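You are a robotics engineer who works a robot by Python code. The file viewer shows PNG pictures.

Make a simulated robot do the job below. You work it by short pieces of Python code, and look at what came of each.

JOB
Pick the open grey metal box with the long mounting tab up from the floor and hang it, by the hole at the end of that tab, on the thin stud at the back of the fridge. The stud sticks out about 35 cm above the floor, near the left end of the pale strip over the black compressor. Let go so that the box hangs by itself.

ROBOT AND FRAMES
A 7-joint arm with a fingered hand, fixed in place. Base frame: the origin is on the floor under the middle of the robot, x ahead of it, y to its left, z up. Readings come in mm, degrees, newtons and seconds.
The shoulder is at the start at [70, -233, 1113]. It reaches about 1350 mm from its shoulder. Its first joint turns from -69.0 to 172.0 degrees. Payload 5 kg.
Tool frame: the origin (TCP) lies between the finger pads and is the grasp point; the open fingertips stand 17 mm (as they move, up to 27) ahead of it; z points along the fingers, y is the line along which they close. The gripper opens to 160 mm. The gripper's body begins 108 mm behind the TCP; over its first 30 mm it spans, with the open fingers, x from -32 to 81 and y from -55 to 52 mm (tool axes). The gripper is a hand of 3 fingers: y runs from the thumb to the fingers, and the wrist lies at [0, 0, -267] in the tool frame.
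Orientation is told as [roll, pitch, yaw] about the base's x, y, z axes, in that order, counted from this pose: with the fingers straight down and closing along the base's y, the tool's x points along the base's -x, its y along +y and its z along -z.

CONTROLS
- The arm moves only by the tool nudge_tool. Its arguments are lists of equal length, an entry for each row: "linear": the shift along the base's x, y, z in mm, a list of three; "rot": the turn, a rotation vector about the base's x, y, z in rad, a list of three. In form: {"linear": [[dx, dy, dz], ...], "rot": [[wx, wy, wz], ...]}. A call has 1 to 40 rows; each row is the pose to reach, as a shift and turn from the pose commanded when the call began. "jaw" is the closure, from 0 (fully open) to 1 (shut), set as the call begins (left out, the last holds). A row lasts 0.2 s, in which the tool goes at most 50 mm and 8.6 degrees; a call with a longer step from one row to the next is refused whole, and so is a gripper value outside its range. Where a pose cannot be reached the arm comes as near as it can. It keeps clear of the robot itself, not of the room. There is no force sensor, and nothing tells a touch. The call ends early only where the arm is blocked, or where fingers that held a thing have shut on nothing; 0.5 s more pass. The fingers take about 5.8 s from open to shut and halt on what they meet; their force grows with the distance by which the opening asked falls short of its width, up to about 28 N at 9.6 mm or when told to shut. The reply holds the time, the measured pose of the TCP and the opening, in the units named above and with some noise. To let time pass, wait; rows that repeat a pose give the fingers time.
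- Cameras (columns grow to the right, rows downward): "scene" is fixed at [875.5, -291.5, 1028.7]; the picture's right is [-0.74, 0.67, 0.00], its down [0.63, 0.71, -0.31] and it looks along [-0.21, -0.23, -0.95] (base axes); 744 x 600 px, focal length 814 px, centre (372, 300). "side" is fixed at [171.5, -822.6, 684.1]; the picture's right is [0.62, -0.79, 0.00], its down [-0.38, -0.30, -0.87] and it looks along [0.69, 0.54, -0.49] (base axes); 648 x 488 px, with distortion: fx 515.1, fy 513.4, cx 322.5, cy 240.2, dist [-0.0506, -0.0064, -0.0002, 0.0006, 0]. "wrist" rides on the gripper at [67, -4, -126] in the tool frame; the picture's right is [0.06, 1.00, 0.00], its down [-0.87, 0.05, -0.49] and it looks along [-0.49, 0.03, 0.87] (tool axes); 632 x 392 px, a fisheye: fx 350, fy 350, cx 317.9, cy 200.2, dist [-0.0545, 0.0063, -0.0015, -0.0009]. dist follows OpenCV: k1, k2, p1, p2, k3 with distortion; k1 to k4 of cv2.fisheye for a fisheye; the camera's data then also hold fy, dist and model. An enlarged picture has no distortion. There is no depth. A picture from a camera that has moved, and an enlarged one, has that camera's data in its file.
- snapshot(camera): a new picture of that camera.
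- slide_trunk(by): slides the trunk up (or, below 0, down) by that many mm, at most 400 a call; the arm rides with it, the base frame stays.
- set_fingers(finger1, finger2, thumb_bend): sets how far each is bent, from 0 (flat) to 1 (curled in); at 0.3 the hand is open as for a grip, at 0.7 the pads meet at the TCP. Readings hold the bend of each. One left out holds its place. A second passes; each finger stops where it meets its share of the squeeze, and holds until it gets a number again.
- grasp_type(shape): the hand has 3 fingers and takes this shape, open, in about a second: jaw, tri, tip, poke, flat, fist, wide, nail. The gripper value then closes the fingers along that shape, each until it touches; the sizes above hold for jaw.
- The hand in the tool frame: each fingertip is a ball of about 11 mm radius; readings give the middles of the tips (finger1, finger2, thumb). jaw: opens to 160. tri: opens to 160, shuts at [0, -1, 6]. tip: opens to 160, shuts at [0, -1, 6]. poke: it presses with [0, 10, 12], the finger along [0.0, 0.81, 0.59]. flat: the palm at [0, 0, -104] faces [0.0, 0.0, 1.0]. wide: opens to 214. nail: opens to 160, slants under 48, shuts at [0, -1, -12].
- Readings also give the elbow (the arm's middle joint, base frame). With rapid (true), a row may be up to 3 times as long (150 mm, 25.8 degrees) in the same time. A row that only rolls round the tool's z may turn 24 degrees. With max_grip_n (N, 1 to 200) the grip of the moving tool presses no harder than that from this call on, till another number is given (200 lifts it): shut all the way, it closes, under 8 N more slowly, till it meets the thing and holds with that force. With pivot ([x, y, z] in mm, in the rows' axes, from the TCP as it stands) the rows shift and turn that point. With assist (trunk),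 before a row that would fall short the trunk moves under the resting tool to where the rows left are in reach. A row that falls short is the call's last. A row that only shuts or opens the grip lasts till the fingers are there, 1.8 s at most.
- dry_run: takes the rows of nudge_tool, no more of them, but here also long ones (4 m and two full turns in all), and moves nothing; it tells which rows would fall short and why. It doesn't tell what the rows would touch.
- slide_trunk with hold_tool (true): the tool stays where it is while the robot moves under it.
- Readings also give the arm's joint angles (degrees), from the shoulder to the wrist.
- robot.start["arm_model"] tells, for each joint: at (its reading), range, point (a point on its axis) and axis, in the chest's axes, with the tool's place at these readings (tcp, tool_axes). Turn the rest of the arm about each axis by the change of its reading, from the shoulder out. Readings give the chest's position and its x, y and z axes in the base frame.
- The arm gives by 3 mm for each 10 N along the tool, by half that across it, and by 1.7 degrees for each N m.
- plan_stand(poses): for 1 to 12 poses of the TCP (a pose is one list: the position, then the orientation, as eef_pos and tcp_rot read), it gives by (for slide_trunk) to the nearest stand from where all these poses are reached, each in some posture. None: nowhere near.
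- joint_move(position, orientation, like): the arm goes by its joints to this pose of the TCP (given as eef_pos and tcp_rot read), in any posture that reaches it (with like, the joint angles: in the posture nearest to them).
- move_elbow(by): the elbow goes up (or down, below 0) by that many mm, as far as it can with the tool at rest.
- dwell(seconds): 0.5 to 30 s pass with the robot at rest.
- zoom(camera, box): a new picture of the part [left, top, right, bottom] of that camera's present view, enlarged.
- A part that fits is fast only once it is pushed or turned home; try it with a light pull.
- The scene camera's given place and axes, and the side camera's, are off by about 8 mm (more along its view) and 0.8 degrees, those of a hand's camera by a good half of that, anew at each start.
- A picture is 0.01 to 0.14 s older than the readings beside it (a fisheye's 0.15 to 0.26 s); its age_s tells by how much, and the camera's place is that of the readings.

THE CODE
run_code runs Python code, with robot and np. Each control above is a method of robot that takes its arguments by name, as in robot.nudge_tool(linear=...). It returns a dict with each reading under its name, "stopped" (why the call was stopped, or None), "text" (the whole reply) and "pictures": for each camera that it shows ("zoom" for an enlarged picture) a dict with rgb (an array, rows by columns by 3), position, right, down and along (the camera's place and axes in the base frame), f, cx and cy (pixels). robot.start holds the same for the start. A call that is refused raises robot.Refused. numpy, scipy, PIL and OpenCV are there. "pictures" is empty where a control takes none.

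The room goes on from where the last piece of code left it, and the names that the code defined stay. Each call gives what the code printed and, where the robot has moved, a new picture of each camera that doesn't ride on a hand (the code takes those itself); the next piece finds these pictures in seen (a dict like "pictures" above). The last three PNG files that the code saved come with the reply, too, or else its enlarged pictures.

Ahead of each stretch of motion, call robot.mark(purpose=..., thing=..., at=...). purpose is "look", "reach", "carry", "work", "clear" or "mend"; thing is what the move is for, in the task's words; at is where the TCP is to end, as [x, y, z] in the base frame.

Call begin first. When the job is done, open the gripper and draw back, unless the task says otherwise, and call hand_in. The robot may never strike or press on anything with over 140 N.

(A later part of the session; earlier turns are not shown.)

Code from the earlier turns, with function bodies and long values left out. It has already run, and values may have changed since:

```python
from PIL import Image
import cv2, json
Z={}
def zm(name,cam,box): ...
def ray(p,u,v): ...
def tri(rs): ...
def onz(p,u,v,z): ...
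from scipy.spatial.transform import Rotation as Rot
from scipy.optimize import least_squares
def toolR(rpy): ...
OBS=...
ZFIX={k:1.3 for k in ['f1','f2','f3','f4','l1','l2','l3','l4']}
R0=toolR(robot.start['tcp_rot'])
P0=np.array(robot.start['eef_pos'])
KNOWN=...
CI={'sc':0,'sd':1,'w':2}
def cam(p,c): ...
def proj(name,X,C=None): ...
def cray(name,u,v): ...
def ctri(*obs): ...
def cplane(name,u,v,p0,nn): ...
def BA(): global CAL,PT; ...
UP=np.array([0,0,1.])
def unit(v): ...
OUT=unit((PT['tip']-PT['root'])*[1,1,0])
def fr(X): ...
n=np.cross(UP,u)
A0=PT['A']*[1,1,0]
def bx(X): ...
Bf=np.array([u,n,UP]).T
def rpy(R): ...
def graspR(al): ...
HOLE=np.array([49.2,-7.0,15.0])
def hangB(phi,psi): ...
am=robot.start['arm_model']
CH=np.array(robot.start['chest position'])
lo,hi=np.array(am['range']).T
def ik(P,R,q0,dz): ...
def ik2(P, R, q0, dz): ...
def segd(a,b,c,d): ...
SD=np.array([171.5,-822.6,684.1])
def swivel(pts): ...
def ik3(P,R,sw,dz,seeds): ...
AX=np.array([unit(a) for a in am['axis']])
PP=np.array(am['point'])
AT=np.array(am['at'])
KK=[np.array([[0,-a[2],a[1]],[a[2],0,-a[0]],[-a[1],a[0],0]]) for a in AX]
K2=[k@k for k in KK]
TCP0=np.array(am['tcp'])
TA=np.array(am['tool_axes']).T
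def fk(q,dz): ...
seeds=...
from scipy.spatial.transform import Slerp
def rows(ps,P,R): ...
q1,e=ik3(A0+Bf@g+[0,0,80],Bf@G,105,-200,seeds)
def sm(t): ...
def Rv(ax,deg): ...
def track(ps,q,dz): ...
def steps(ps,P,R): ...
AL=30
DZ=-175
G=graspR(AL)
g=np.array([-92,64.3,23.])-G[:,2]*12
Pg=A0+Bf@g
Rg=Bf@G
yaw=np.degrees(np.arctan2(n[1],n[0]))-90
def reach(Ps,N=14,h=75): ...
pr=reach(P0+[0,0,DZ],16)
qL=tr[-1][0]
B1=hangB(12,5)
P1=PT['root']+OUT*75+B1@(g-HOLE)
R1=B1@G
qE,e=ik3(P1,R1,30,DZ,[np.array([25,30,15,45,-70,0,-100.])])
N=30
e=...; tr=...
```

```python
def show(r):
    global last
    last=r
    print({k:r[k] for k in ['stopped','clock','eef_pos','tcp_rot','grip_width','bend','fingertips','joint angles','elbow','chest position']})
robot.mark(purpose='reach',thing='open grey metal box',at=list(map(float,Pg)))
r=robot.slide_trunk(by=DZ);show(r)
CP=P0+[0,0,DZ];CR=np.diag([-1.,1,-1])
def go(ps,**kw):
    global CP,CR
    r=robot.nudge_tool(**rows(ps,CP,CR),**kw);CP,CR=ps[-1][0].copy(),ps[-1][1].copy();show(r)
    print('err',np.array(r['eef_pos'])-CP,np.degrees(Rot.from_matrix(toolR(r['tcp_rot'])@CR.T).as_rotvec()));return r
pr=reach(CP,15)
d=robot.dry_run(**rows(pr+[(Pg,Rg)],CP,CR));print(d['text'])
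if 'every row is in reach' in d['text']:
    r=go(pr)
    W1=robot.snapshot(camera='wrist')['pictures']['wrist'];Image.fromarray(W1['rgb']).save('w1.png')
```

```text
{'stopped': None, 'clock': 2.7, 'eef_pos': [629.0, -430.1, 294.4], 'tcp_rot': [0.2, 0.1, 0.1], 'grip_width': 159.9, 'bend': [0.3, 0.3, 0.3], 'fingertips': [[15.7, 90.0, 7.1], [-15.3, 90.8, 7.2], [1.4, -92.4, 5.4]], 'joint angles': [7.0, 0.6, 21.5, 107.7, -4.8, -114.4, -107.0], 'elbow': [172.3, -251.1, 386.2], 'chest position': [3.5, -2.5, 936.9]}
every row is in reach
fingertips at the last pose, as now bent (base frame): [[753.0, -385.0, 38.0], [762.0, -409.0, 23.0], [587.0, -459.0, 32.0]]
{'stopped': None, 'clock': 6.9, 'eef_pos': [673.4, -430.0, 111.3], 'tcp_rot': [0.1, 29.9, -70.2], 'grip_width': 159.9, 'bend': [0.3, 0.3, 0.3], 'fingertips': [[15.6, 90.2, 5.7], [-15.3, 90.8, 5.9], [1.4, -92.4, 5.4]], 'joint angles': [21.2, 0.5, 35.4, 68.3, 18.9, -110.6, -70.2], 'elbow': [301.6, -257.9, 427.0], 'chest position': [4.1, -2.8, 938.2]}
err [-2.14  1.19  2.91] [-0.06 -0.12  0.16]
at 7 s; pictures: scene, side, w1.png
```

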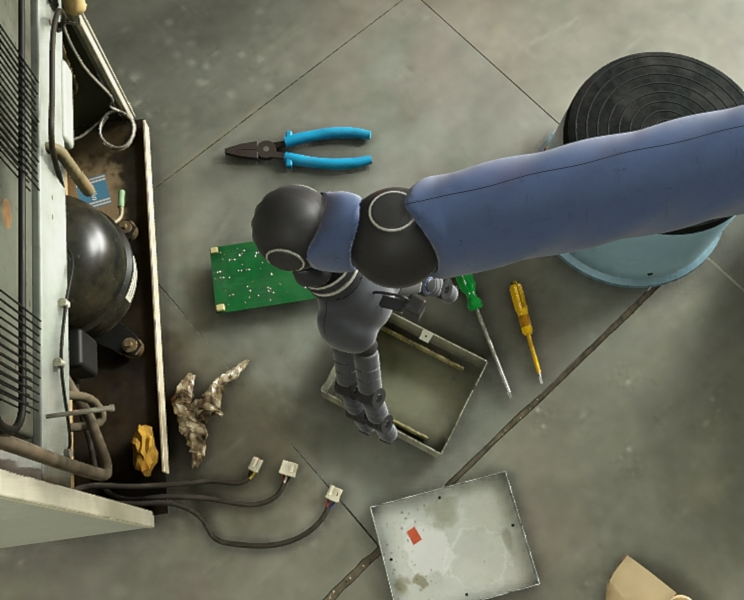

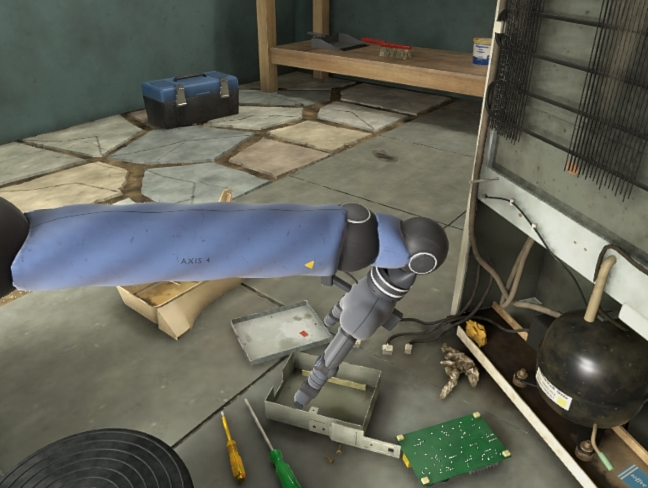

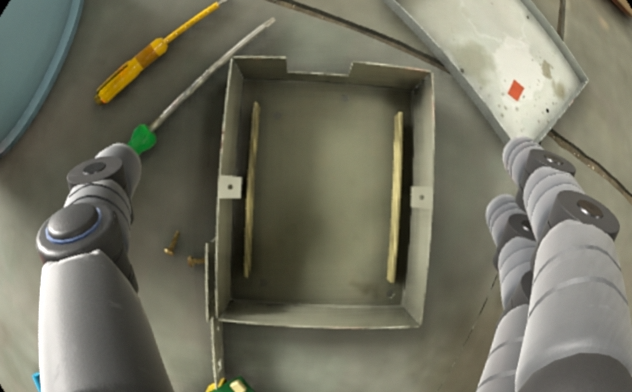

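```python
zm('w_box1','wrist',[185,45,465,335]);zm('w_tab1','wrist',[160,270,280,392]);zm('sd_g1','side',[260,280,420,460])
for k in ['A','B','C','D','ear1','ear2']: print(k,proj('w_box1',PT[k]))
print(proj('w_tab1',PT['p2']),proj('w_tab1',PT['tabtop']))
Pn=np.array(last['eef_pos']);Rn=toolR(last['tcp_rot'])
print([proj('sd_g1',Pn+Rn@np.array(t)) for t in last['fingertips']])
```

```text
w_box1 (632, 632, 3) {'position': array([ 670.2, -436.8,  253.8]), 'right': array([0.92, 0.39, 0.03]), 'down': array([ 0.39, -0.92, -0.01]), 'along': array([ 0.03,  0.02, -1.  ]), 'f': 654.9, 'cx': 297.9, 'cy': 341.9, 'age_s': 0.193}
w_tab1 (632, 632, 3) {'position': array([ 670.2, -436.8,  253.8]), 'right': array([0.92, 0.39, 0.03]), 'down': array([ 0.39, -0.92, -0.01]), 'along': array([ 0.03,  0.02, -1.  ]), 'f': 1296.6, 'cx': 756.1, 'cy': -263.8, 'age_s': 0.193}
sd_g1 (488, 648, 3) {'position': array([ 171.5, -822.6,  684.1]), 'right': array([ 0.62, -0.79,  0.  ]), 'down': array([-0.38, -0.3 , -0.87]), 'along': array([ 0.69,  0.54, -0.49]), 'f': 1371.3, 'cx': 276.9, 'cy': -106.4, 'age_s': 0.084}
A [ 88.69 595.91]
B [120.61  62.9 ]
C [528.56  93.68]
D [501.69 614.89]
ear1 [126.21 329.2 ]
ear2 [496.02 350.63]
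[402.1  570.04] [298.56 587.23]
[array([294.7 , 103.49]), array([332.73, 129.52]), array([215.82, 311.49])]
at 7 s; pictures: w_box1.png, w_tab1.png, sd_g1.png
```

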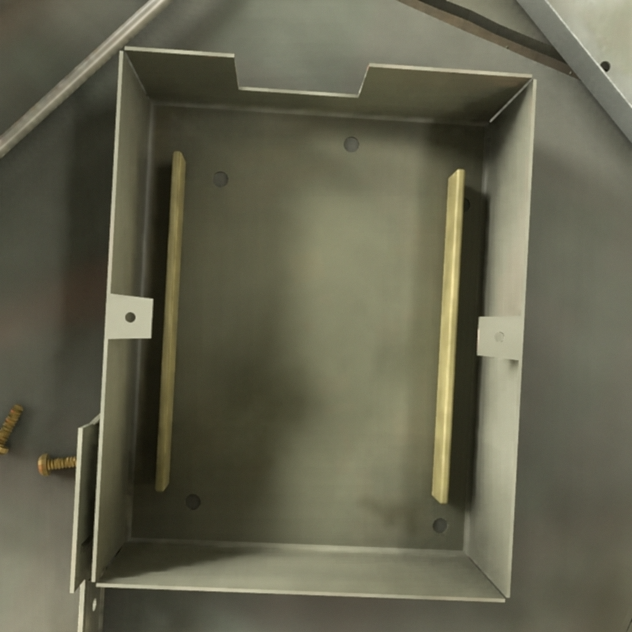

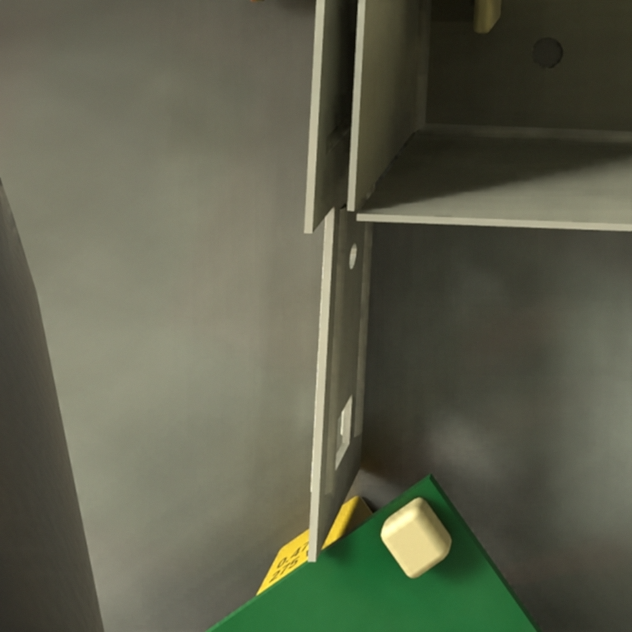

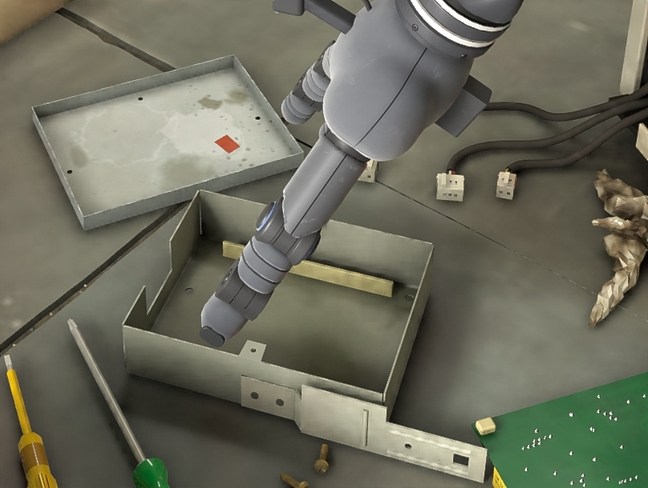

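```python
for k,uv in {'A':(94,584),'B':(122,49),'C':(534,77),'D':(508,599),'ear1':(130,317.5),'ear2':(499.5,337),'f1':(193,502),'f2':(220.5,179),'f3':(351,144),'f4':(440,526)}.items(): OBS[k].append(('w_box1',*uv))
OBS['p2'].append(('w_tab1',414,541));OBS['tabtop'].append(('w_tab1',313,560))
Pn=np.array(last['eef_pos']);Rn=toolR(last['tcp_rot'])
KNOWN+= [(Pn+Rn@np.array([15,91,6]),('sd_g1',297,107)),(Pn+Rn@np.array([0,-92,5]),('sd_g1',221,318))]
VIEW={'w_box':0,'w_stud':0,'w_con':0,'w_pcb':0,'w_lid':0,'w_fr':0,'w_box1':1,'w_tab1':1}
def cc(name,C):
    c=C[CI[name.split('_')[0]]]
    return c+C[3+VIEW[name]] if name in VIEW else c
def proj(name,X,C=None):
    C=CAL if C is None else C
    p=Z[name];o,Rm=cam(p,cc(name,C));q=(np.asarray(X,float)-o)@Rm
    return np.stack([p['cx']+p['f']*q[...,0]/q[...,2],p['cy']+p['f']*q[...,1]/q[...,2]],-1)
def cray(name,u,v):
    p=Z[name];o,Rm=cam(p,cc(name,CAL));d=Rm@np.array([(u-p['cx'])/p['f'],(v-p['cy'])/p['f'],1]);return o,d/np.linalg.norm(d)
def BA():
    global CAL,PT
    keys=list(OBS);nc=4+max(VIEW.values())
    X0=np.array([tri([ray(Z[n],u,v) for n,u,v in OBS[k]])[0] for k in keys])
    sig=np.array([[5,5,8,.5,.5,.5],[5,5,8,.5,.5,.5],[3,3,5,.35,.35,.35]]+[[.7,.7,.7,.12,.12,.12]]*(nc-3))
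    def res(x):
        C=x[:6*nc].reshape(nc,6);X=x[6*nc:].reshape(-1,3);r=[]
        for k,Xi in zip(keys,X):
            for n,u,v in OBS[k]: r+=list((proj(n,Xi,C)-[u,v])/.8)
            if k in ZFIX: r.append((Xi[2]-ZFIX[k])/0.7)
        for Xi,(n,u,v) in KNOWN: r+=list((proj(n,Xi,C)-[u,v])/3)
        return np.r_[r,(C/sig).ravel()]
    s=least_squares(res,np.r_[np.zeros(6*nc),X0.ravel()],loss='soft_l1',f_scale=2)
    CAL=s.x[:6*nc].reshape(nc,6);PT=dict(zip(keys,s.x[6*nc:].reshape(-1,3)))
    print(CAL,'rms',np.sqrt(np.mean(s.fun**2)))
BA()
OUT=unit((PT['tip']-PT['root'])*[1,1,0]);RT=np.cross(UP,OUT)
u=unit(((PT['A']-PT['B'])+(PT['D']-PT['C']))*[1,1,0]);n=np.cross(UP,u);A0=PT['A']*[1,1,0];Bf=np.array([u,n,UP]).T
for k in ['A','B','C','D','ear1','ear2','tabtop','tip','root']: print(k,PT[k],bx(PT[k]),np.array([proj(a,PT[k])-[b,c] for a,b,c in OBS[k]]).ravel())
for Xi,(a,b,c) in KNOWN: print(proj(a,Xi)-[b,c])
c1=bx(ctri(('sc_pcb',477,532),('sd_pcb',32,229),('w_pcb',591,392),('w_tab1',429,482))[0]);c2=bx(ctri(('sc_pcb',449,346),('sd_pcb',169,471),('w_pcb',447,292))[0]);print('pcb',c1,c2)
print('Pg old',Pg,'new',A0+Bf@g,np.degrees(np.arctan2(n[1],n[0])))
```

```text
[[ 2.52 -1.64  2.57  0.4   0.57  0.1 ]
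 [ 0.04  0.15  1.39 -0.12 -0.08 -0.26]
 [-2.98  2.45  8.6  -0.36  0.25  0.24]
 [-0.25 -0.05  0.39  0.05  0.06 -0.06]
 [ 0.11  0.17 -0.25 -0.09 -0.03  0.09]] rms 0.5217599737903793
A [ 646.17 -530.32   41.53] [ 0.    0.   41.53] [-0.28 -0.18  0.09 -0.3  -0.47 -0.25  0.13 -0.47]
B [ 590.63 -374.91   41.45] [-165.04    0.01   41.45] [ 0.01 -0.53 -0.69  0.   -0.32  0.16  0.43 -0.  ]
C [ 711.92 -331.86   41.56] [-164.76  128.71   41.56] [ 1.94  0.32  0.47 -0.62 -0.36  0.79 -0.53  0.49]
D [ 767.3  -486.78   42.23] [ -0.24 128.72  42.23] [ 0.06  1.   -0.96 -0.17 -0.29  0.33 -0.7   0.67]
ear1 [ 624.73 -450.3    41.74] [-82.57   6.74  41.74] [-0.24 -0.41  0.74  0.09  0.35 -0.14  0.12 -0.5 ]
ear2 [ 733.57 -411.45   41.6 ] [-82.52 122.31  41.6 ] [-0.15 -0.13 -0.09  0.18 -0.25 -0.59  0.5  -0.15]
tabtop [ 660.67 -591.63   27.93] [62.61 -6.98 27.93] [ 0.11  0.59 -0.86  0.25 -1.42  0.84 -0.12 -0.01]
tip [ 938.55 -528.77  355.78] [ 96.94 275.85 355.78] [-0.05 -0.03 -0.   -0.1   0.09 -0.13]
root [ 984.1  -559.97  355.88] [141.65 308.24 355.88] [ 0.01  0.04 -0.07  0.02 -0.15  0.01]
[1.7  1.27]
[0.06 1.58]
[2.19 0.93]
[ 0.54 -0.22]
[-0.72 -1.61]
pcb [51.25 10.89 23.4 ] [107.15 -62.57  24.38]
Pg old [ 675.54 -431.19   33.39] new [ 677.77 -427.7    33.39] 19.668025579532394
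at 7 s; pictures: none, as the robot has not moved
```

```python
g=np.array([-92,63.8,23.])-G[:,2]*12;Pg=A0+Bf@g;Rg=Bf@G
def line(P,R,N,P_=None,R_=None):
    P_=CP if P_ is None else P_;R_=CR if R_ is None else R_
    S=Slerp([0,1],Rot.from_matrix([R_,R]));return [(P_+(P-P_)*sm(t),S(sm(t)).as_matrix()) for t in np.arange(1,N+1)/N]
robot.mark(purpose='reach',thing='open grey metal box',at=list(map(float,Pg)))
r=go(line(Pg,Rg,7))
Pn=np.array(last['eef_pos']);Rn=toolR(last['tcp_rot'])
print([bx(Pn+Rn@np.array(t)) for t in last['fingertips']])
W1=robot.snapshot(camera='wrist')['pictures']['wrist'];Image.fromarray(W1['rgb']).save('w1.png')
zm('sd_g2','side',[260,330,420,470]);
```

```text
{'stopped': None, 'clock': 8.7, 'eef_pos': [677.5, -426.1, 33.9], 'tcp_rot': [-0.1, 30.1, -70.1], 'grip_width': 159.9, 'bend': [0.3, 0.3, 0.3], 'fingertips': [[15.6, 90.2, 5.7], [-15.3, 90.8, 5.9], [1.4, -92.4, 5.4]], 'joint angles': [23.8, 1.1, 39.3, 56.1, 16.9, -100.6, -71.2], 'elbow': [324.8, -266.4, 437.9], 'chest position': [4.2, -2.9, 938.2]}
err [0.2  1.77 0.51] [0.06 0.12 0.28]
[array([-104.4 ,  154.7 ,   36.66]), array([-77.77, 155.41,  20.99]), array([-91.06, -27.84,  30.07])]
sd_g2 (488, 648, 3) {'position': array([ 171.5, -822.6,  684.1]), 'right': array([ 0.62, -0.79,  0.  ]), 'down': array([-0.38, -0.3 , -0.87]), 'along': array([ 0.69,  0.54, -0.49]), 'f': 1752.8, 'cx': 263.7, 'cy': -307.2, 'age_s': 0.09}
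at 9 s; pictures: scene, side, w1.png, sd_g2.png
```

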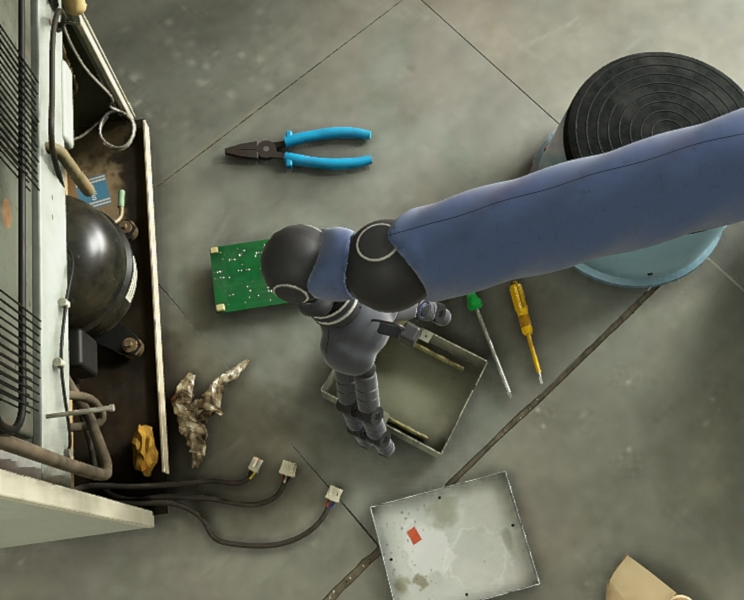

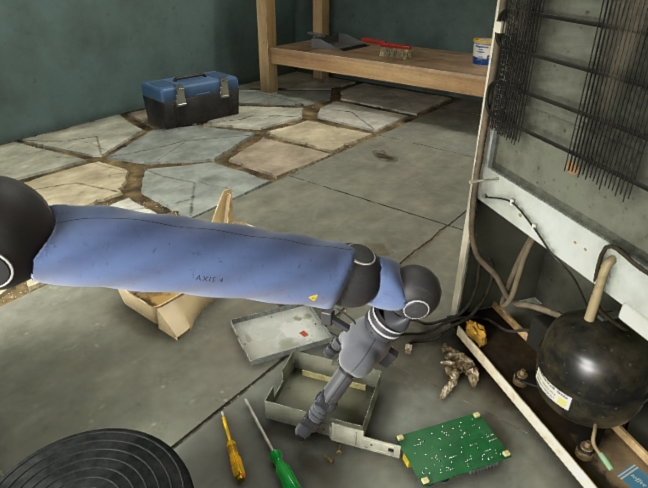

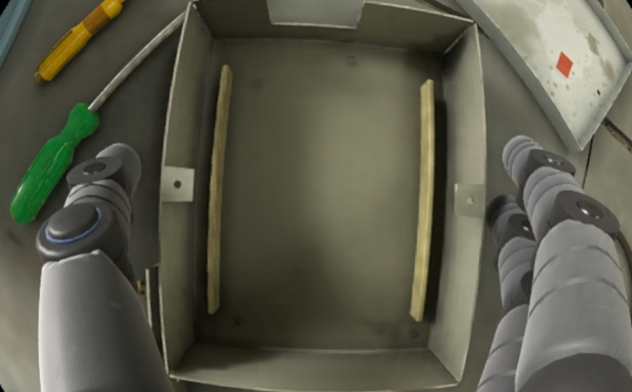

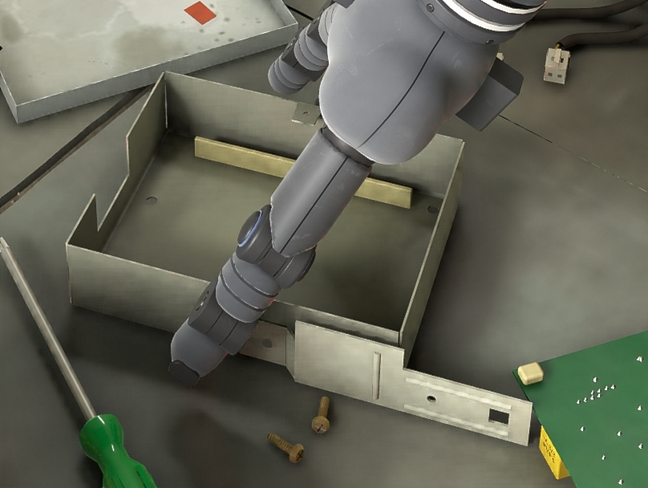

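```python
r=go([(CP,CR)],jaw=1.0)
Pn=np.array(last['eef_pos']);Rn=toolR(last['tcp_rot'])
print([bx(Pn+Rn@np.array(t)) for t in last['fingertips']])
W1=robot.snapshot(camera='wrist')['pictures']['wrist'];Image.fromarray(W1['rgb']).save('w1.png')
zm('sd_g3','side',[260,330,420,470]);zm('w_g3','wrist',[125,0,517,392]);
```

```text
{'stopped': None, 'clock': 10.8, 'eef_pos': [676.8, -426.6, 34.1], 'tcp_rot': [-0.4, 30.1, -70.4], 'grip_width': 125.1, 'bend': [0.39, 0.39, 0.39], 'fingertips': [[14.6, 71.8, 7.2], [-15.0, 71.8, 7.3], [-1.0, -75.7, 5.9]], 'joint angles': [23.8, 1.1, 38.9, 56.0, 17.1, -100.7, -71.0], 'elbow': [322.0, -268.8, 437.8], 'chest position': [4.2, -2.8, 938.2]}
err [-0.5   1.27  0.71] [-0.02  0.36  0.13]
[array([-103.77,  135.52,   34.76]), array([-78.21, 135.49,  19.83]), array([-89.28, -11.98,  28.95])]
sd_g3 (488, 648, 3) {'position': array([ 171.5, -822.6,  684.1]), 'right': array([ 0.62, -0.79,  0.  ]), 'down': array([-0.38, -0.3 , -0.87]), 'along': array([ 0.69,  0.54, -0.49]), 'f': 1752.8, 'cx': 263.7, 'cy': -307.2, 'age_s': 0.097}
w_g3 (632, 632, 3) {'position': array([ 675.8, -433.1,  177.8]), 'right': array([0.92, 0.39, 0.02]), 'down': array([ 0.39, -0.92, -0.01]), 'along': array([ 0.02,  0.02, -1.  ]), 'f': 413.2, 'cx': 308.9, 'cy': 325.2, 'age_s': 0.206}
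at 11 s; pictures: scene, side, w1.png, sd_g3.png, w_g3.png
```

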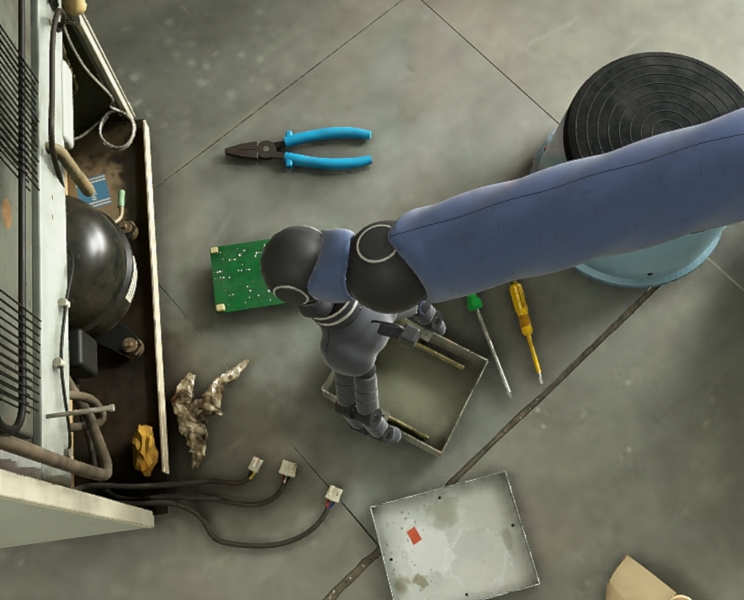

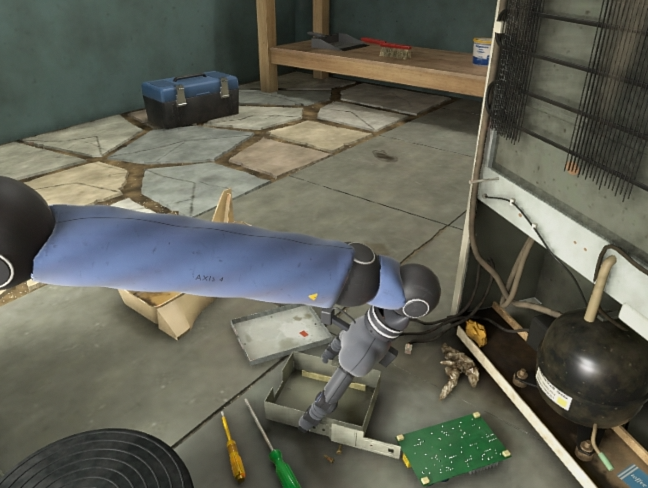

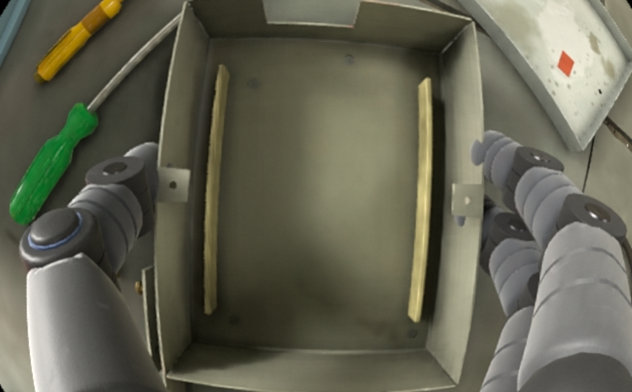

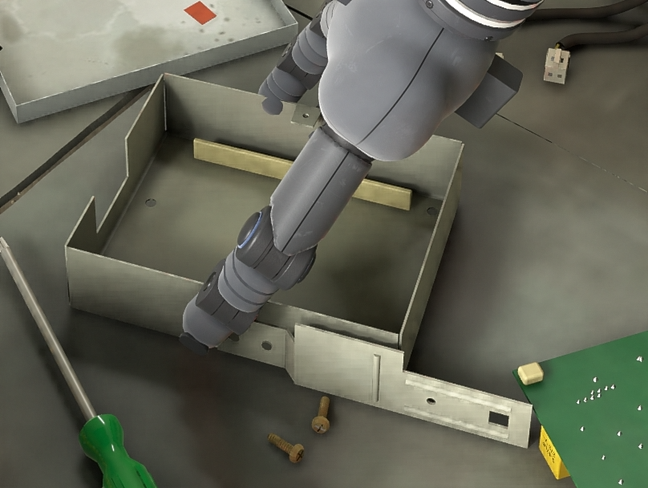

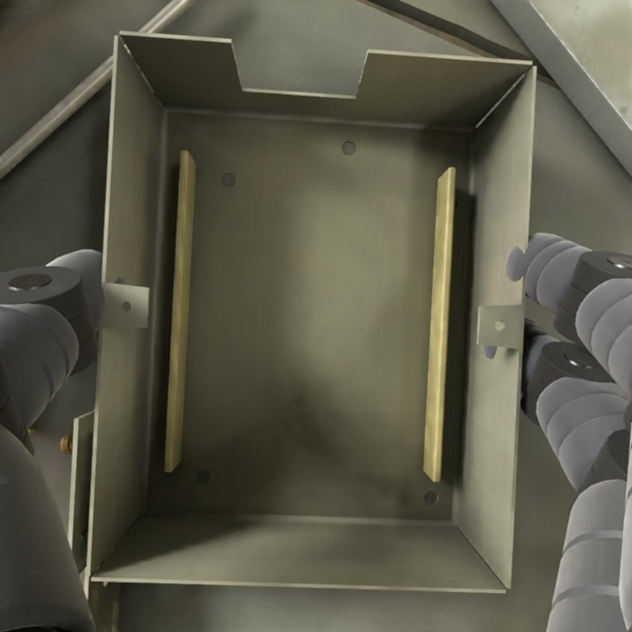

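```python
MOD={k:bx(PT[k]) for k in ['A','B','C','D','ear1','ear2','f1','f2','f3','f4']}
for nm,uv in {'h1':(481,295),'h2':(520,304),'h3':(518,328),'h4':(479,318),'endtop':(566,285),'endbot':(557,370),'step':(311,217),'steptop':(312,180),'starttop':(98,124),'startbot':(95,241),'small':(366,276)}.items():
    MOD[nm]=bx(cplane('sd_tab',*uv,A0-7.6*n,n));print(nm,MOD[nm])
HOLE=np.mean([MOD['h%d'%i] for i in (1,2,3,4)],0)+[0,.6,0];print(HOLE)
def fitbox(obs,P,B):
    def f(x):
        Bn=Rot.from_rotvec(x[3:]).as_matrix()@B
        return np.concatenate([proj(nm,P+x[:3]+Bn@MOD[k])-uv for nm,d in obs.items() for k,uv in d.items()])
    s=least_squares(f,np.zeros(6));print('res',s.fun.round(1));return P+s.x[:3],Rot.from_rotvec(s.x[3:]).as_matrix()@B
ob={'w_g3':{'A':(88,580),'B':(115,34),'C':(536,64),'D':(509,591),'ear1':(126.5,307),'ear2':(500,326),'f1':(204,478),'f2':(228.5,180),'f3':(348.5,148),'f4':(431.5,498)}}
Pb,Bb=fitbox(ob,A0,Bf);print(bx(Pb),np.degrees(Rot.from_matrix(Bf.T@Bb).as_rotvec()))
print('hole in side',proj('sd_g3',Pb+Bb@HOLE))
Tb=Rn.T@(Pb-Pn);TB=Rn.T@Bb   # box in tool frame
def hang(phi,psi,o,dr=0,dz=0):
    R=hangB(phi,psi)@TB.T;return PT['root']+OUT*o+RT*dr+UP*dz-R@(Tb+TB@HOLE),R
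P1,R1=hang(10,4,75)
qL=np.array(last['joint angles']);qE,e=ik3(P1,R1,30,DZ,[np.array([25,30,15,45,-70,0,-100.])]);print(qE,e)
Ra=Rot.from_matrix(fk(qL,DZ)[1]);corr=(Rot.from_matrix(CR)*Ra.inv()).as_rotvec()
N=38;pc=[]
c0=CP;c1=CP+[0,0,150]-u*8;c2=P1+OUT*90+UP*0;c3=P1
for t in np.arange(1,N+1)/N:
    s_=0.5*t+0.5*sm(t);s_=1-(1-s_)**1.15
    P=(1-s_)**3*c0+3*(1-s_)**2*s_*c1+3*(1-s_)*s_**2*c2+s_**3*c3
    a=sm((t-.1)/.86)
    R=(Rot.from_rotvec(corr*(1-a))*Rot.from_matrix(fk(qL+(qE-qL)*a,DZ)[1])).as_matrix()
    pc.append((P,R))
pc[-1]=(P1,R1)
print(steps(pc,CP,CR))
corn=np.array([[a,b,c] for a in (0,-165) for b in (0,129) for c in (0,42)]+[[63,-7,0],[63,-7,28]],float)
fin=[hang(10,4,44),hang(27,12,38)]
tr=track(pc+fin,qL,DZ)
for i,((P,R),(q,e)) in enumerate(zip(pc+fin,tr)):
    X=P+(Tb+corn@TB.T)@R.T;pts=fk(q,DZ)[2]
    if i%3==0 or i>36:print(i,P.round(0),'minz',X[:,2].min().round(0),'minout',fr(X)[:,0].min().round(0),'tab',fr(X[-1]).round(0),q.round(0),round(e,1),'sight',round(segd(pts[3],pts[5],SD,PT['tip'])),'wrist',fr(pts[5]).round(0))
print(robot.dry_run(**rows(pc+fin,CP,CR))['text'])
```

```text
h1 [44.45 -7.6  17.82]
h2 [53.38 -7.6  18.39]
h3 [53.51 -7.6  10.32]
h4 [44.51 -7.6  10.05]
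endtop [63.09 -7.6  28.64]
endbot [63.28 -7.6  -0.02]
step [ 4.19 -7.6  28.16]
steptop [ 3.9  -7.6  40.33]
starttop [-47.11  -7.6   39.78]
startbot [-47.34  -7.6   -0.05]
small [17.86 -7.6  13.62]
[48.96 -7.   14.14]
res [ 1.8 -0.8  1.3 -0.6 -1.5  0.   0.1  0.7 -1.2  0.5  1.1  0.4 -0.9  0.4 -0.9 -0.5  0.  -0.7 -0.3  0.7]
[ 0.6  -0.52  0.65] [-0.26  0.3   0.31]
hole in side [500.37 414.87]
[  26.37   25.78   23.4    39.61  -75.01  -15.61 -114.74] 1.7905676941154525e-12
(np.float64(10.2), np.float64(7.1), 315, 150)
0 [ 677. -428.   41.] minz 7.0 minout 219.0 tab [ 247.  210. -321.] [  24.    1.   39.   56.   17. -101.  -71.] 0.0 sight 166 wrist [220. 142. -84.]
3 [ 679. -427.   66.] minz 32.0 minout 218.0 tab [ 246.  209. -296.] [  23.    1.   38.   60.   18. -104.  -71.] 0.0 sight 143 wrist [219. 141. -59.]
6 [ 685. -427.   95.] minz 56.0 minout 212.0 tab [ 233.  201. -262.] [  22.    0.   35.   66.   17. -106.  -71.] 0.0 sight 116 wrist [223. 131. -24.]
9 [ 696. -429.  123.] minz 72.0 minout 200.0 tab [ 205.  183. -220.] [  19.   -1.   32.   73.   13. -105.  -75.] 0.0 sight 103 wrist [236. 112.  16.]
12 [ 712. -433.  148.] minz 81.0 minout 159.0 tab [ 169.  152. -172.] [  17.   -1.   29.   80.    8. -101.  -81.] 0.0 sight 116 wrist [258.  95.  52.]
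15 [ 734. -440.  169.] minz 89.0 minout 122.0 tab [ 136.  111. -124.] [ 15.  -3.  30.  86.   1. -94. -91.] 0.0 sight 137 wrist [283.  89.  75.]
18 [ 759. -448.  184.] minz 97.0 minout 97.0 tab [114.  68. -79.] [  15.   -7.   36.   89.  -10.  -86. -104.] 0.0 sight 144 wrist [301. 102.  81.]
21 [ 785. -458.  195.] minz 106.0 minout 88.0 tab [105.  32. -42.] [  20.  -11.   50.   88.  -27.  -80. -120.] 0.0 sight 130 wrist [301. 131.  72.]
24 [ 810. -468.  202.] minz 117.0 minout 89.0 tab [102.  11. -16.] [  29.  -12.   69.   82.  -47.  -79. -132.] 0.0 sight 103 wrist [281. 169.  53.]
27 [ 832. -479.  206.] minz 119.0 minout 92.0 tab [101.   4.   1.] [  38.   -7.   84.   70.  -64.  -83. -141.] 0.0 sight 87 wrist [246. 203.  28.]
30 [ 850. -489.  208.] minz 120.0 minout 74.0 tab [96.  7.  9.] [  42.   -0.   93.   57.  -73.  -87. -147.] 0.0 sight 93 wrist [209. 228.   5.]
33 [ 863. -497.  209.] minz 121.0 minout 56.0 tab [89. 12. 13.] [  43.    5.   95.   46.  -75.  -87. -151.] 0.0 sight 95 wrist [179. 242. -12.]
36 [ 872. -502.  209.] minz 122.0 minout 46.0 tab [80. 14. 14.] [  42.    7.   94.   42.  -72.  -86. -154.] 0.0 sight 93 wrist [164. 245. -17.]
37 [ 874. -504.  209.] minz 122.0 minout 44.0 tab [78. 14. 14.] [  42.    8.   94.   41.  -72.  -85. -154.] 0.0 sight 92 wrist [162. 245. -17.]
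38 [ 899. -521.  209.] minz 122.0 minout 13.0 tab [47. 14. 14.] [  42.   11.   88.   36.  -63.  -80. -159.] 0.0 sight 80 wrist [131. 245. -17.]
39 [ 938. -550.  202.] minz 103.0 minout -54.0 tab [47. 12. 13.] [  39.    8.   81.   40.  -58.  -60. -172.] 0.0 sight 106 wrist [151. 232. -36.]
every row is in reach
fingertips at the last pose, as now bent (base frame): [[896.0, -510.0, 157.0], [899.0, -491.0, 180.0], [987.0, -596.0, 235.0]]
at 11 s; pictures: scene, side
```

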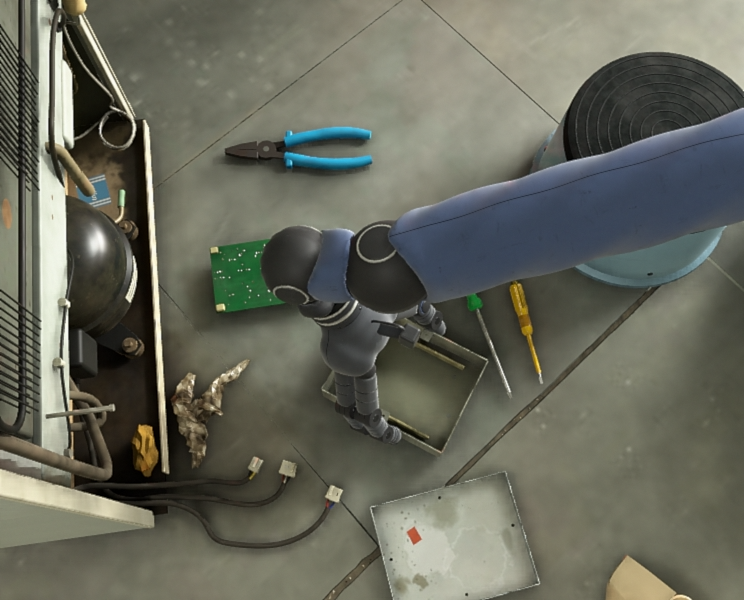

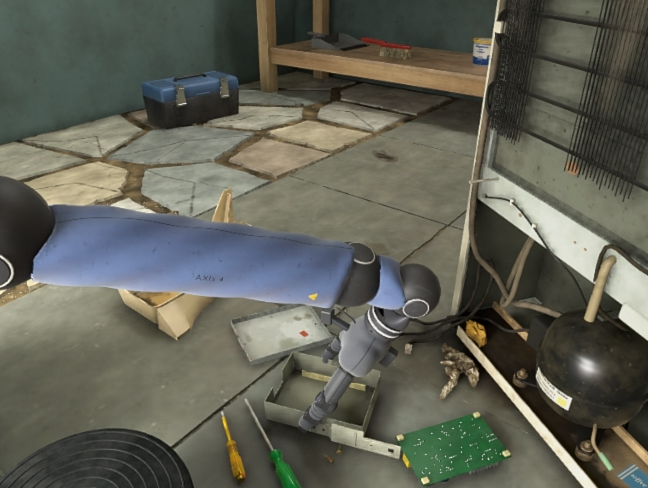

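```python
def carry(lead,oo,N=38):
    pc=[];c0=CP;c1=CP+[0,0,140]-u*8;c2=P1+OUT*oo;c3=P1
    for t in np.arange(1,N+1)/N:
        s_=0.45*t+0.55*sm(t);s_=1-(1-s_)**1.15
        P=(1-s_)**3*c0+3*(1-s_)**2*s_*c1+3*(1-s_)*s_**2*c2+s_**3*c3
        a=sm((t-.08)/.92);av=np.full(7,a);av[5]=a+lead*a*(1-a);av[4]=a-lead*a*(1-a)*.5
        pc.append((P,(Rot.from_rotvec(corr*(1-a))*Rot.from_matrix(fk(qL+(qE-qL)*av,DZ)[1])).as_matrix()))
    pc[-1]=(P1,R1);return pc
for lead in (0,.2,.4,.6):
  for oo in (60,100):
    pc=carry(lead,oo);tr=track(pc+fin,qL,DZ)
    X=np.array([P+(Tb+corn@TB.T)@R.T for P,R in pc])
    print(lead,oo,steps(pc,CP,CR),'minout',fr(X)[...,0].min().round(0),'tab-stud',np.linalg.norm(X[:,-2:]-PT['tip'],axis=2).min().round(0),tr[37][0].round(0),tr[-1][0].round(0),round(max(e for q,e in tr),1),robot.dry_run(**rows(pc+fin,CP,CR))['text'][:40])
```

```text
0 60 (np.float64(11.2), np.float64(6.6), 307, 150) minout 44.0 tab-stud 28.0 [  41.    9.   90.   40.  -75.  -82. -150.] [  38.    8.   80.   40.  -58.  -60. -171.] 0.0 every row is in reach
fingertips at the 
0 100 (np.float64(10.3), np.float64(6.6), 314, 150) minout 44.0 tab-stud 29.0 [  42.    8.   93.   41.  -73.  -85. -153.] [  39.    8.   81.   40.  -58.  -60. -172.] 0.0 every row is in reach
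fingertips at the 
0.2 60 (np.float64(11.2), np.float64(6.6), 307, 150) minout 44.0 tab-stud 25.0 [  37.   13.   76.   36.  -80.  -67. -139.] [  35.   11.   70.   38.  -62.  -50. -162.] 0.0 every row is in reach
fingertips at the 
0.2 100 (np.float64(10.3), np.float64(6.6), 314, 150) minout 44.0 tab-stud 29.0 [  37.   12.   77.   36.  -80.  -69. -140.] [  35.   11.   71.   38.  -61.  -51. -163.] 0.0 every row is in reach
fingertips at the 
0.4 60 (np.float64(11.2), np.float64(6.6), 307, 152) minout 44.0 tab-stud 25.0 [  33.   16.   60.   36.  -81.  -52. -131.] [  32.   14.   58.   37.  -63.  -39. -153.] 0.0 every row is in reach
fingertips at the 
0.4 100 (np.float64(10.3), np.float64(6.6), 314, 152) minout 44.0 tab-stud 29.0 [  33.   16.   61.   36.  -81.  -52. -131.] [  32.   14.   58.   37.  -63.  -39. -153.] 0.0 every row is in reach
fingertips at the 
0.6 60 (np.float64(11.2), np.float64(6.7), 307, 154) minout 44.0 tab-stud 28.0 [  30.   19.   46.   36.  -80.  -38. -125.] [  30.   18.   45.   37.  -63.  -28. -144.] 0.0 every row is in reach
fingertips at the 
0.6 100 (np.float64(10.3), np.float64(6.7), 314, 154) minout 44.0 tab-stud 29.0 [  30.   20.   46.   36.  -80.  -37. -125.] [  29.   18.   44.   37.  -63.  -28. -144.] 0.0 every row is in reach
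fingertips at the
at 11 s; pictures: scene, side
```

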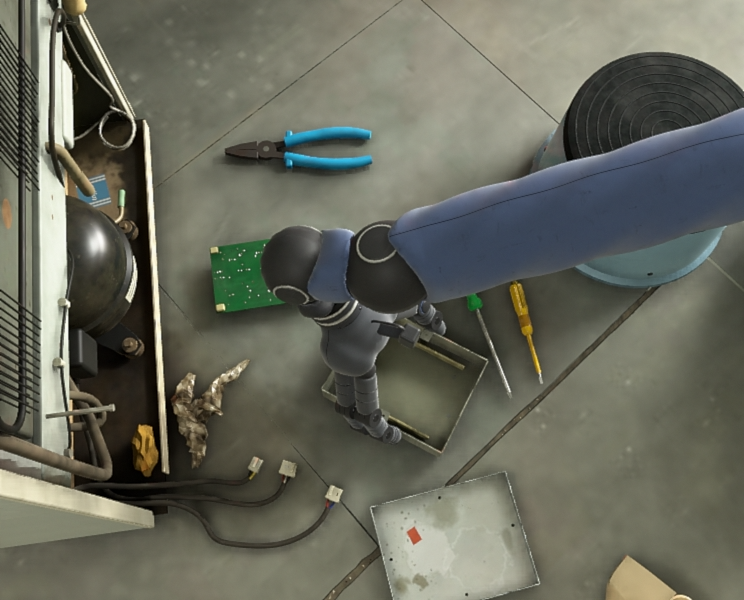

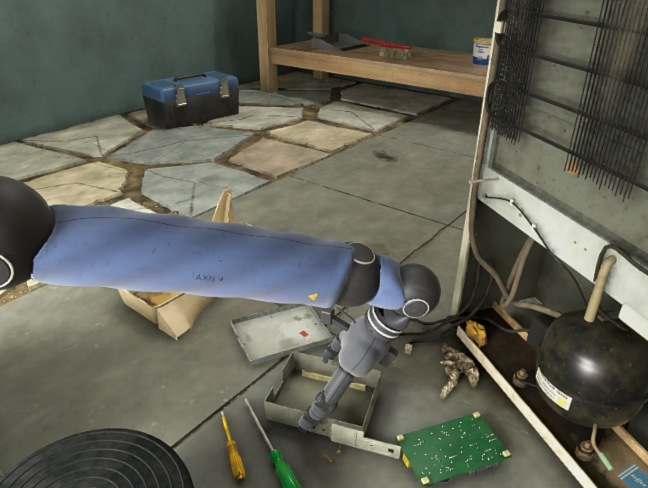

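```python
pc=carry(.6,100)
robot.mark(purpose='carry',thing='open grey metal box',at=list(map(float,P1)))
r=go(pc)
zm('w_h1','wrist',[125,0,517,392]);zm('sc_h1','scene',[40,350,164,450]);zm('sd_h1','side',[410,145,518,226]);
```

```text
{'stopped': None, 'clock': 20.5, 'eef_pos': [873.8, -504.4, 211.7], 'tcp_rot': [-18.6, -58.8, 67.4], 'grip_width': 123.2, 'bend': [0.4, 0.39, 0.39], 'fingertips': [[15.7, 71.4, 5.9], [-15.0, 71.8, 7.3], [0.0, -75.0, 5.3]], 'joint angles': [23.0, 35.2, -2.6, 48.8, -63.6, 6.6, -98.2], 'elbow': [281.2, -557.8, 527.0], 'chest position': [3.2, -4.6, 937.3]}
err [ 0.1  -0.88  2.92] [ 0.14  0.29 -0.17]
w_h1 (632, 632, 3) {'position': array([ 787. , -617.4,  217.1]), 'right': array([-0.78,  0.58, -0.22]), 'down': array([-0.17,  0.14,  0.98]), 'along': array([ 0.6 ,  0.8 , -0.01]), 'f': 413.2, 'cx': 308.9, 'cy': 325.2, 'age_s': 0.205}
sc_h1 (600, 744, 3) {'position': array([ 875.5, -291.5, 1028.7]), 'right': array([-0.74,  0.67,  0.  ]), 'down': array([ 0.63,  0.71, -0.31]), 'along': array([-0.21, -0.23, -0.95]), 'f': 4887.0, 'cx': 1992.0, 'cy': -300.0, 'age_s': 0.096}
sd_h1 (488, 648, 3) {'position': array([ 171.5, -822.6,  684.1]), 'right': array([ 0.62, -0.79,  0.  ]), 'down': array([-0.38, -0.3 , -0.87]), 'along': array([ 0.69,  0.54, -0.49]), 'f': 3044.9, 'cx': -517.8, 'cy': 570.8, 'age_s': 0.096}
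at 21 s; pictures: scene, side, w_h1.png, sc_h1.png, sd_h1.png
```

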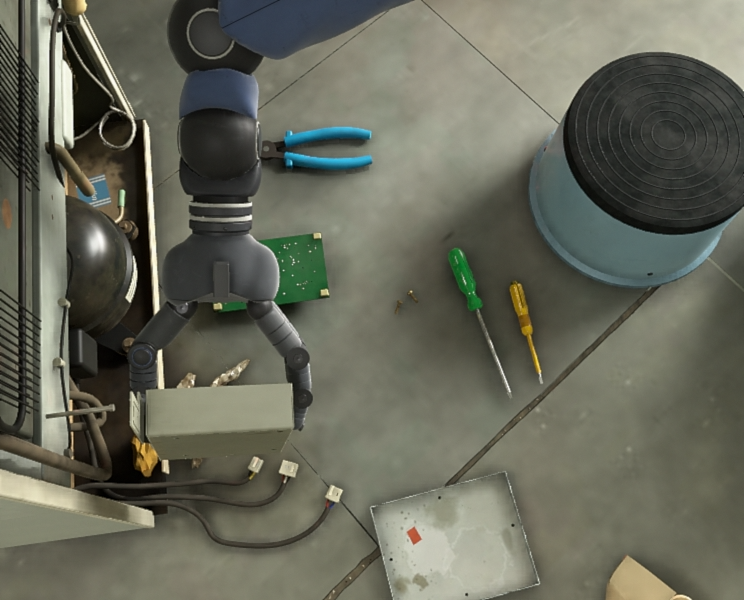

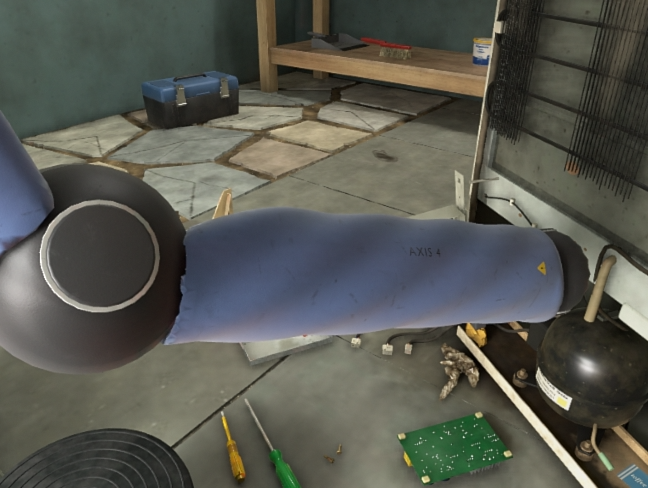

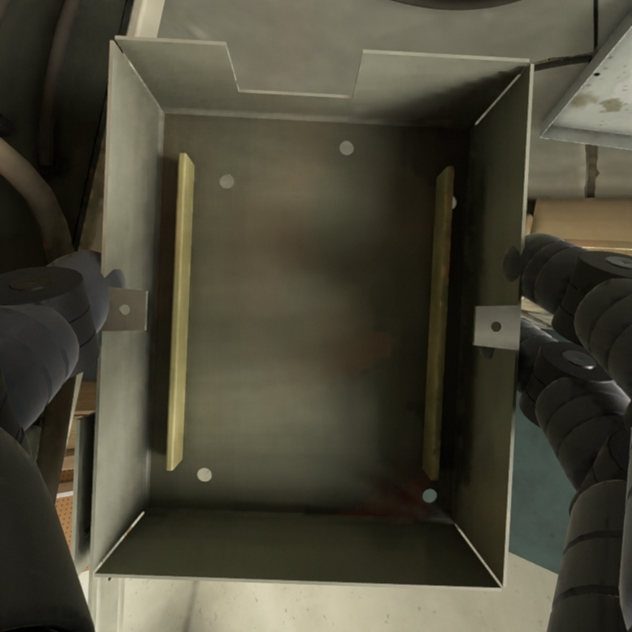

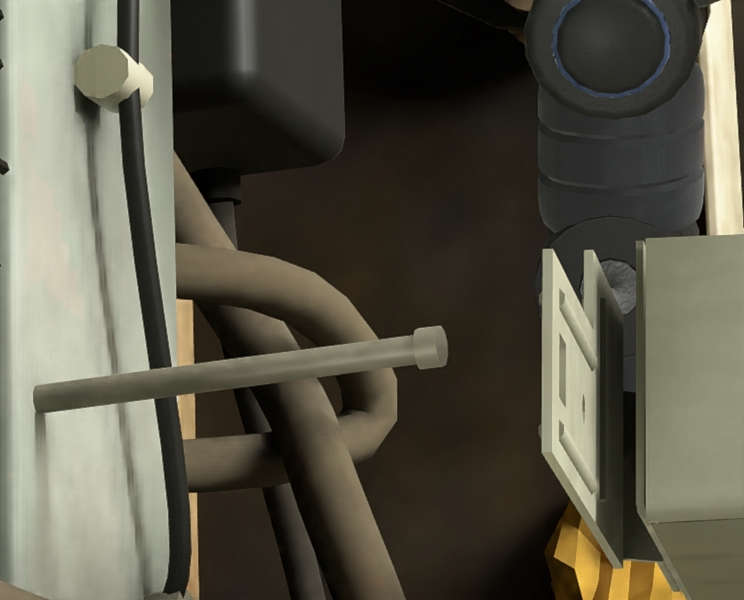

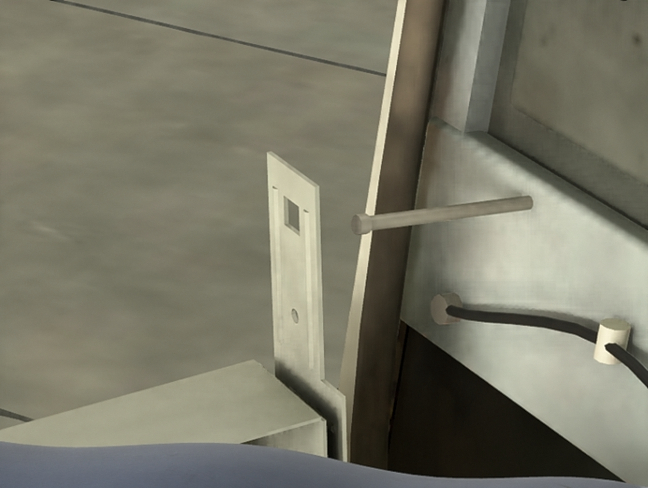

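```python
def crop(name,box,k=4,fn=None,pts=()):
    l,t,r_,b=box;im=cv2.resize(Z[name]['rgb'][t:b,l:r_],None,fx=k,fy=k,interpolation=cv2.INTER_CUBIC)
    for p in pts: cv2.drawMarker(im,(int(round((p[0]-l)*k)),int(round((p[1]-t)*k))),(255,0,0),cv2.MARKER_CROSS,9,1)
    Image.fromarray(im).save((fn or name+'_c')+'.png')
crop('sc_h1',(400,235,640,475),4);crop('sd_h1',(255,140,395,260),7)
```

```text
at 21 s; pictures: sc_h1_c.png, sd_h1_c.png
```

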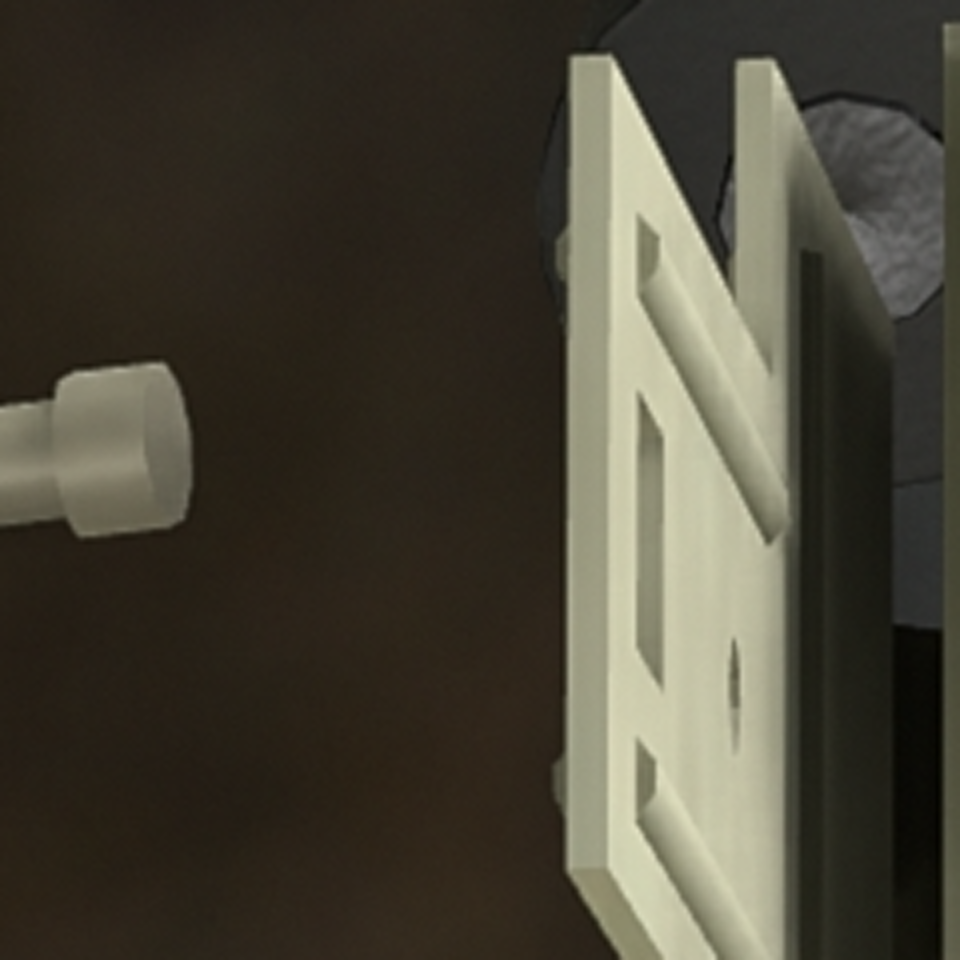

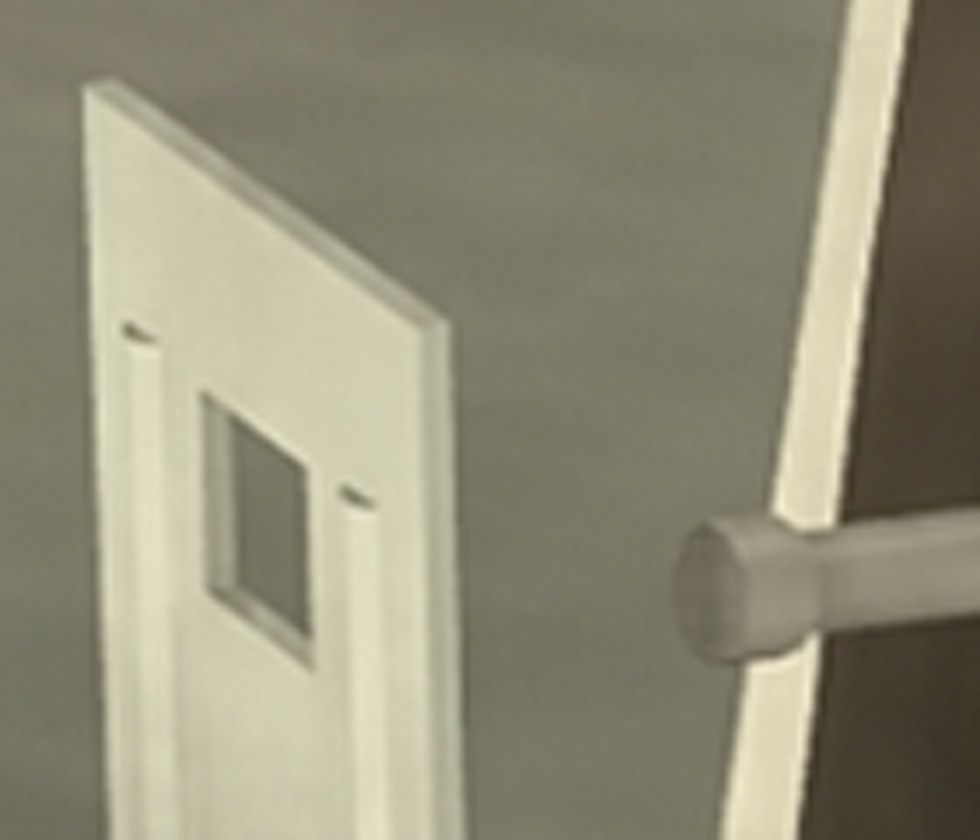

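```python
a=lambda x,y:('sc_h1',400+x/4,235+y/4);b=lambda x,y:('sd_h1',255+x/7,140+y/7)
TIP,e=ctri(a(168,445),b(712,589));print('tip',fr(TIP),e)
H=[]
for nm,p,q in [('TL',(637,646),(202,390)),('TR',(638,390),(309,464)),('BR',(664,436),(315,673)),('BL',(663,692),(208,597)),('endL',(607,868),(84,91)),('endR',(611,54),(422,329))]:
    X,e=ctri(a(*p),b(*q));H.append(X);print(nm,fr(X)-fr(TIP),e)
Hc=np.mean(H[:4],0);print('hole centre (inner face)',fr(Hc)-fr(TIP))
Pn=np.array(last['eef_pos']);Rn=toolR(last['tcp_rot'])
ob={'w_h1':{'A':(92,575),'B':(111,37),'C':(533,61),'D':(504,587),'ear1':(124.5,310),'ear2':(496.5,327),'f1':(205,475),'f2':(226.5,182),'f3':(346.5,148),'f4':(430,496)}}
Pb,Bb=fitbox(ob,Pn+Rn@Tb,Rn@TB);print('by wrist',fr(Pb+Bb@HOLE)-fr(TIP));print(Bb.T@np.array([OUT,RT,UP]).T)
print('by model',fr(Pn+Rn@(Tb+TB@HOLE))-fr(TIP))
```

```text
tip [55.36 -0.07  0.01] [0.03 0.03]
TL [ 17.44 -10.64   6.38] [0.05 0.05]
TR [17.92 -1.85  6.75] [0.02 0.02]
BR [16.48 -1.51 -2.15] [0.04 0.04]
BL [ 15.97 -10.4   -2.54] [0.07 0.07]
endL [ 18.54 -20.09  15.59] [0.1 0.1]
endR [19.99  7.58 16.33] [0.03 0.03]
hole centre (inner face) [16.95 -6.1   2.11]
res [ 1.3 -0.3  0.9  0.4 -1.3  0.8  0.2  1.6 -0.3  0.3  0.5 -0.1 -0.7  0.6 -0.6 -2.  -0.1 -1.8 -0.4 -0.3]
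by wrist [17.98 -5.57  2.01]
[[ 0.17 -0.03  0.98]
 [ 0.98 -0.06 -0.17]
 [ 0.06  1.    0.02]]
by model [18.21  0.76  2.64]
at 21 s; pictures: none, as the robot has not moved
```

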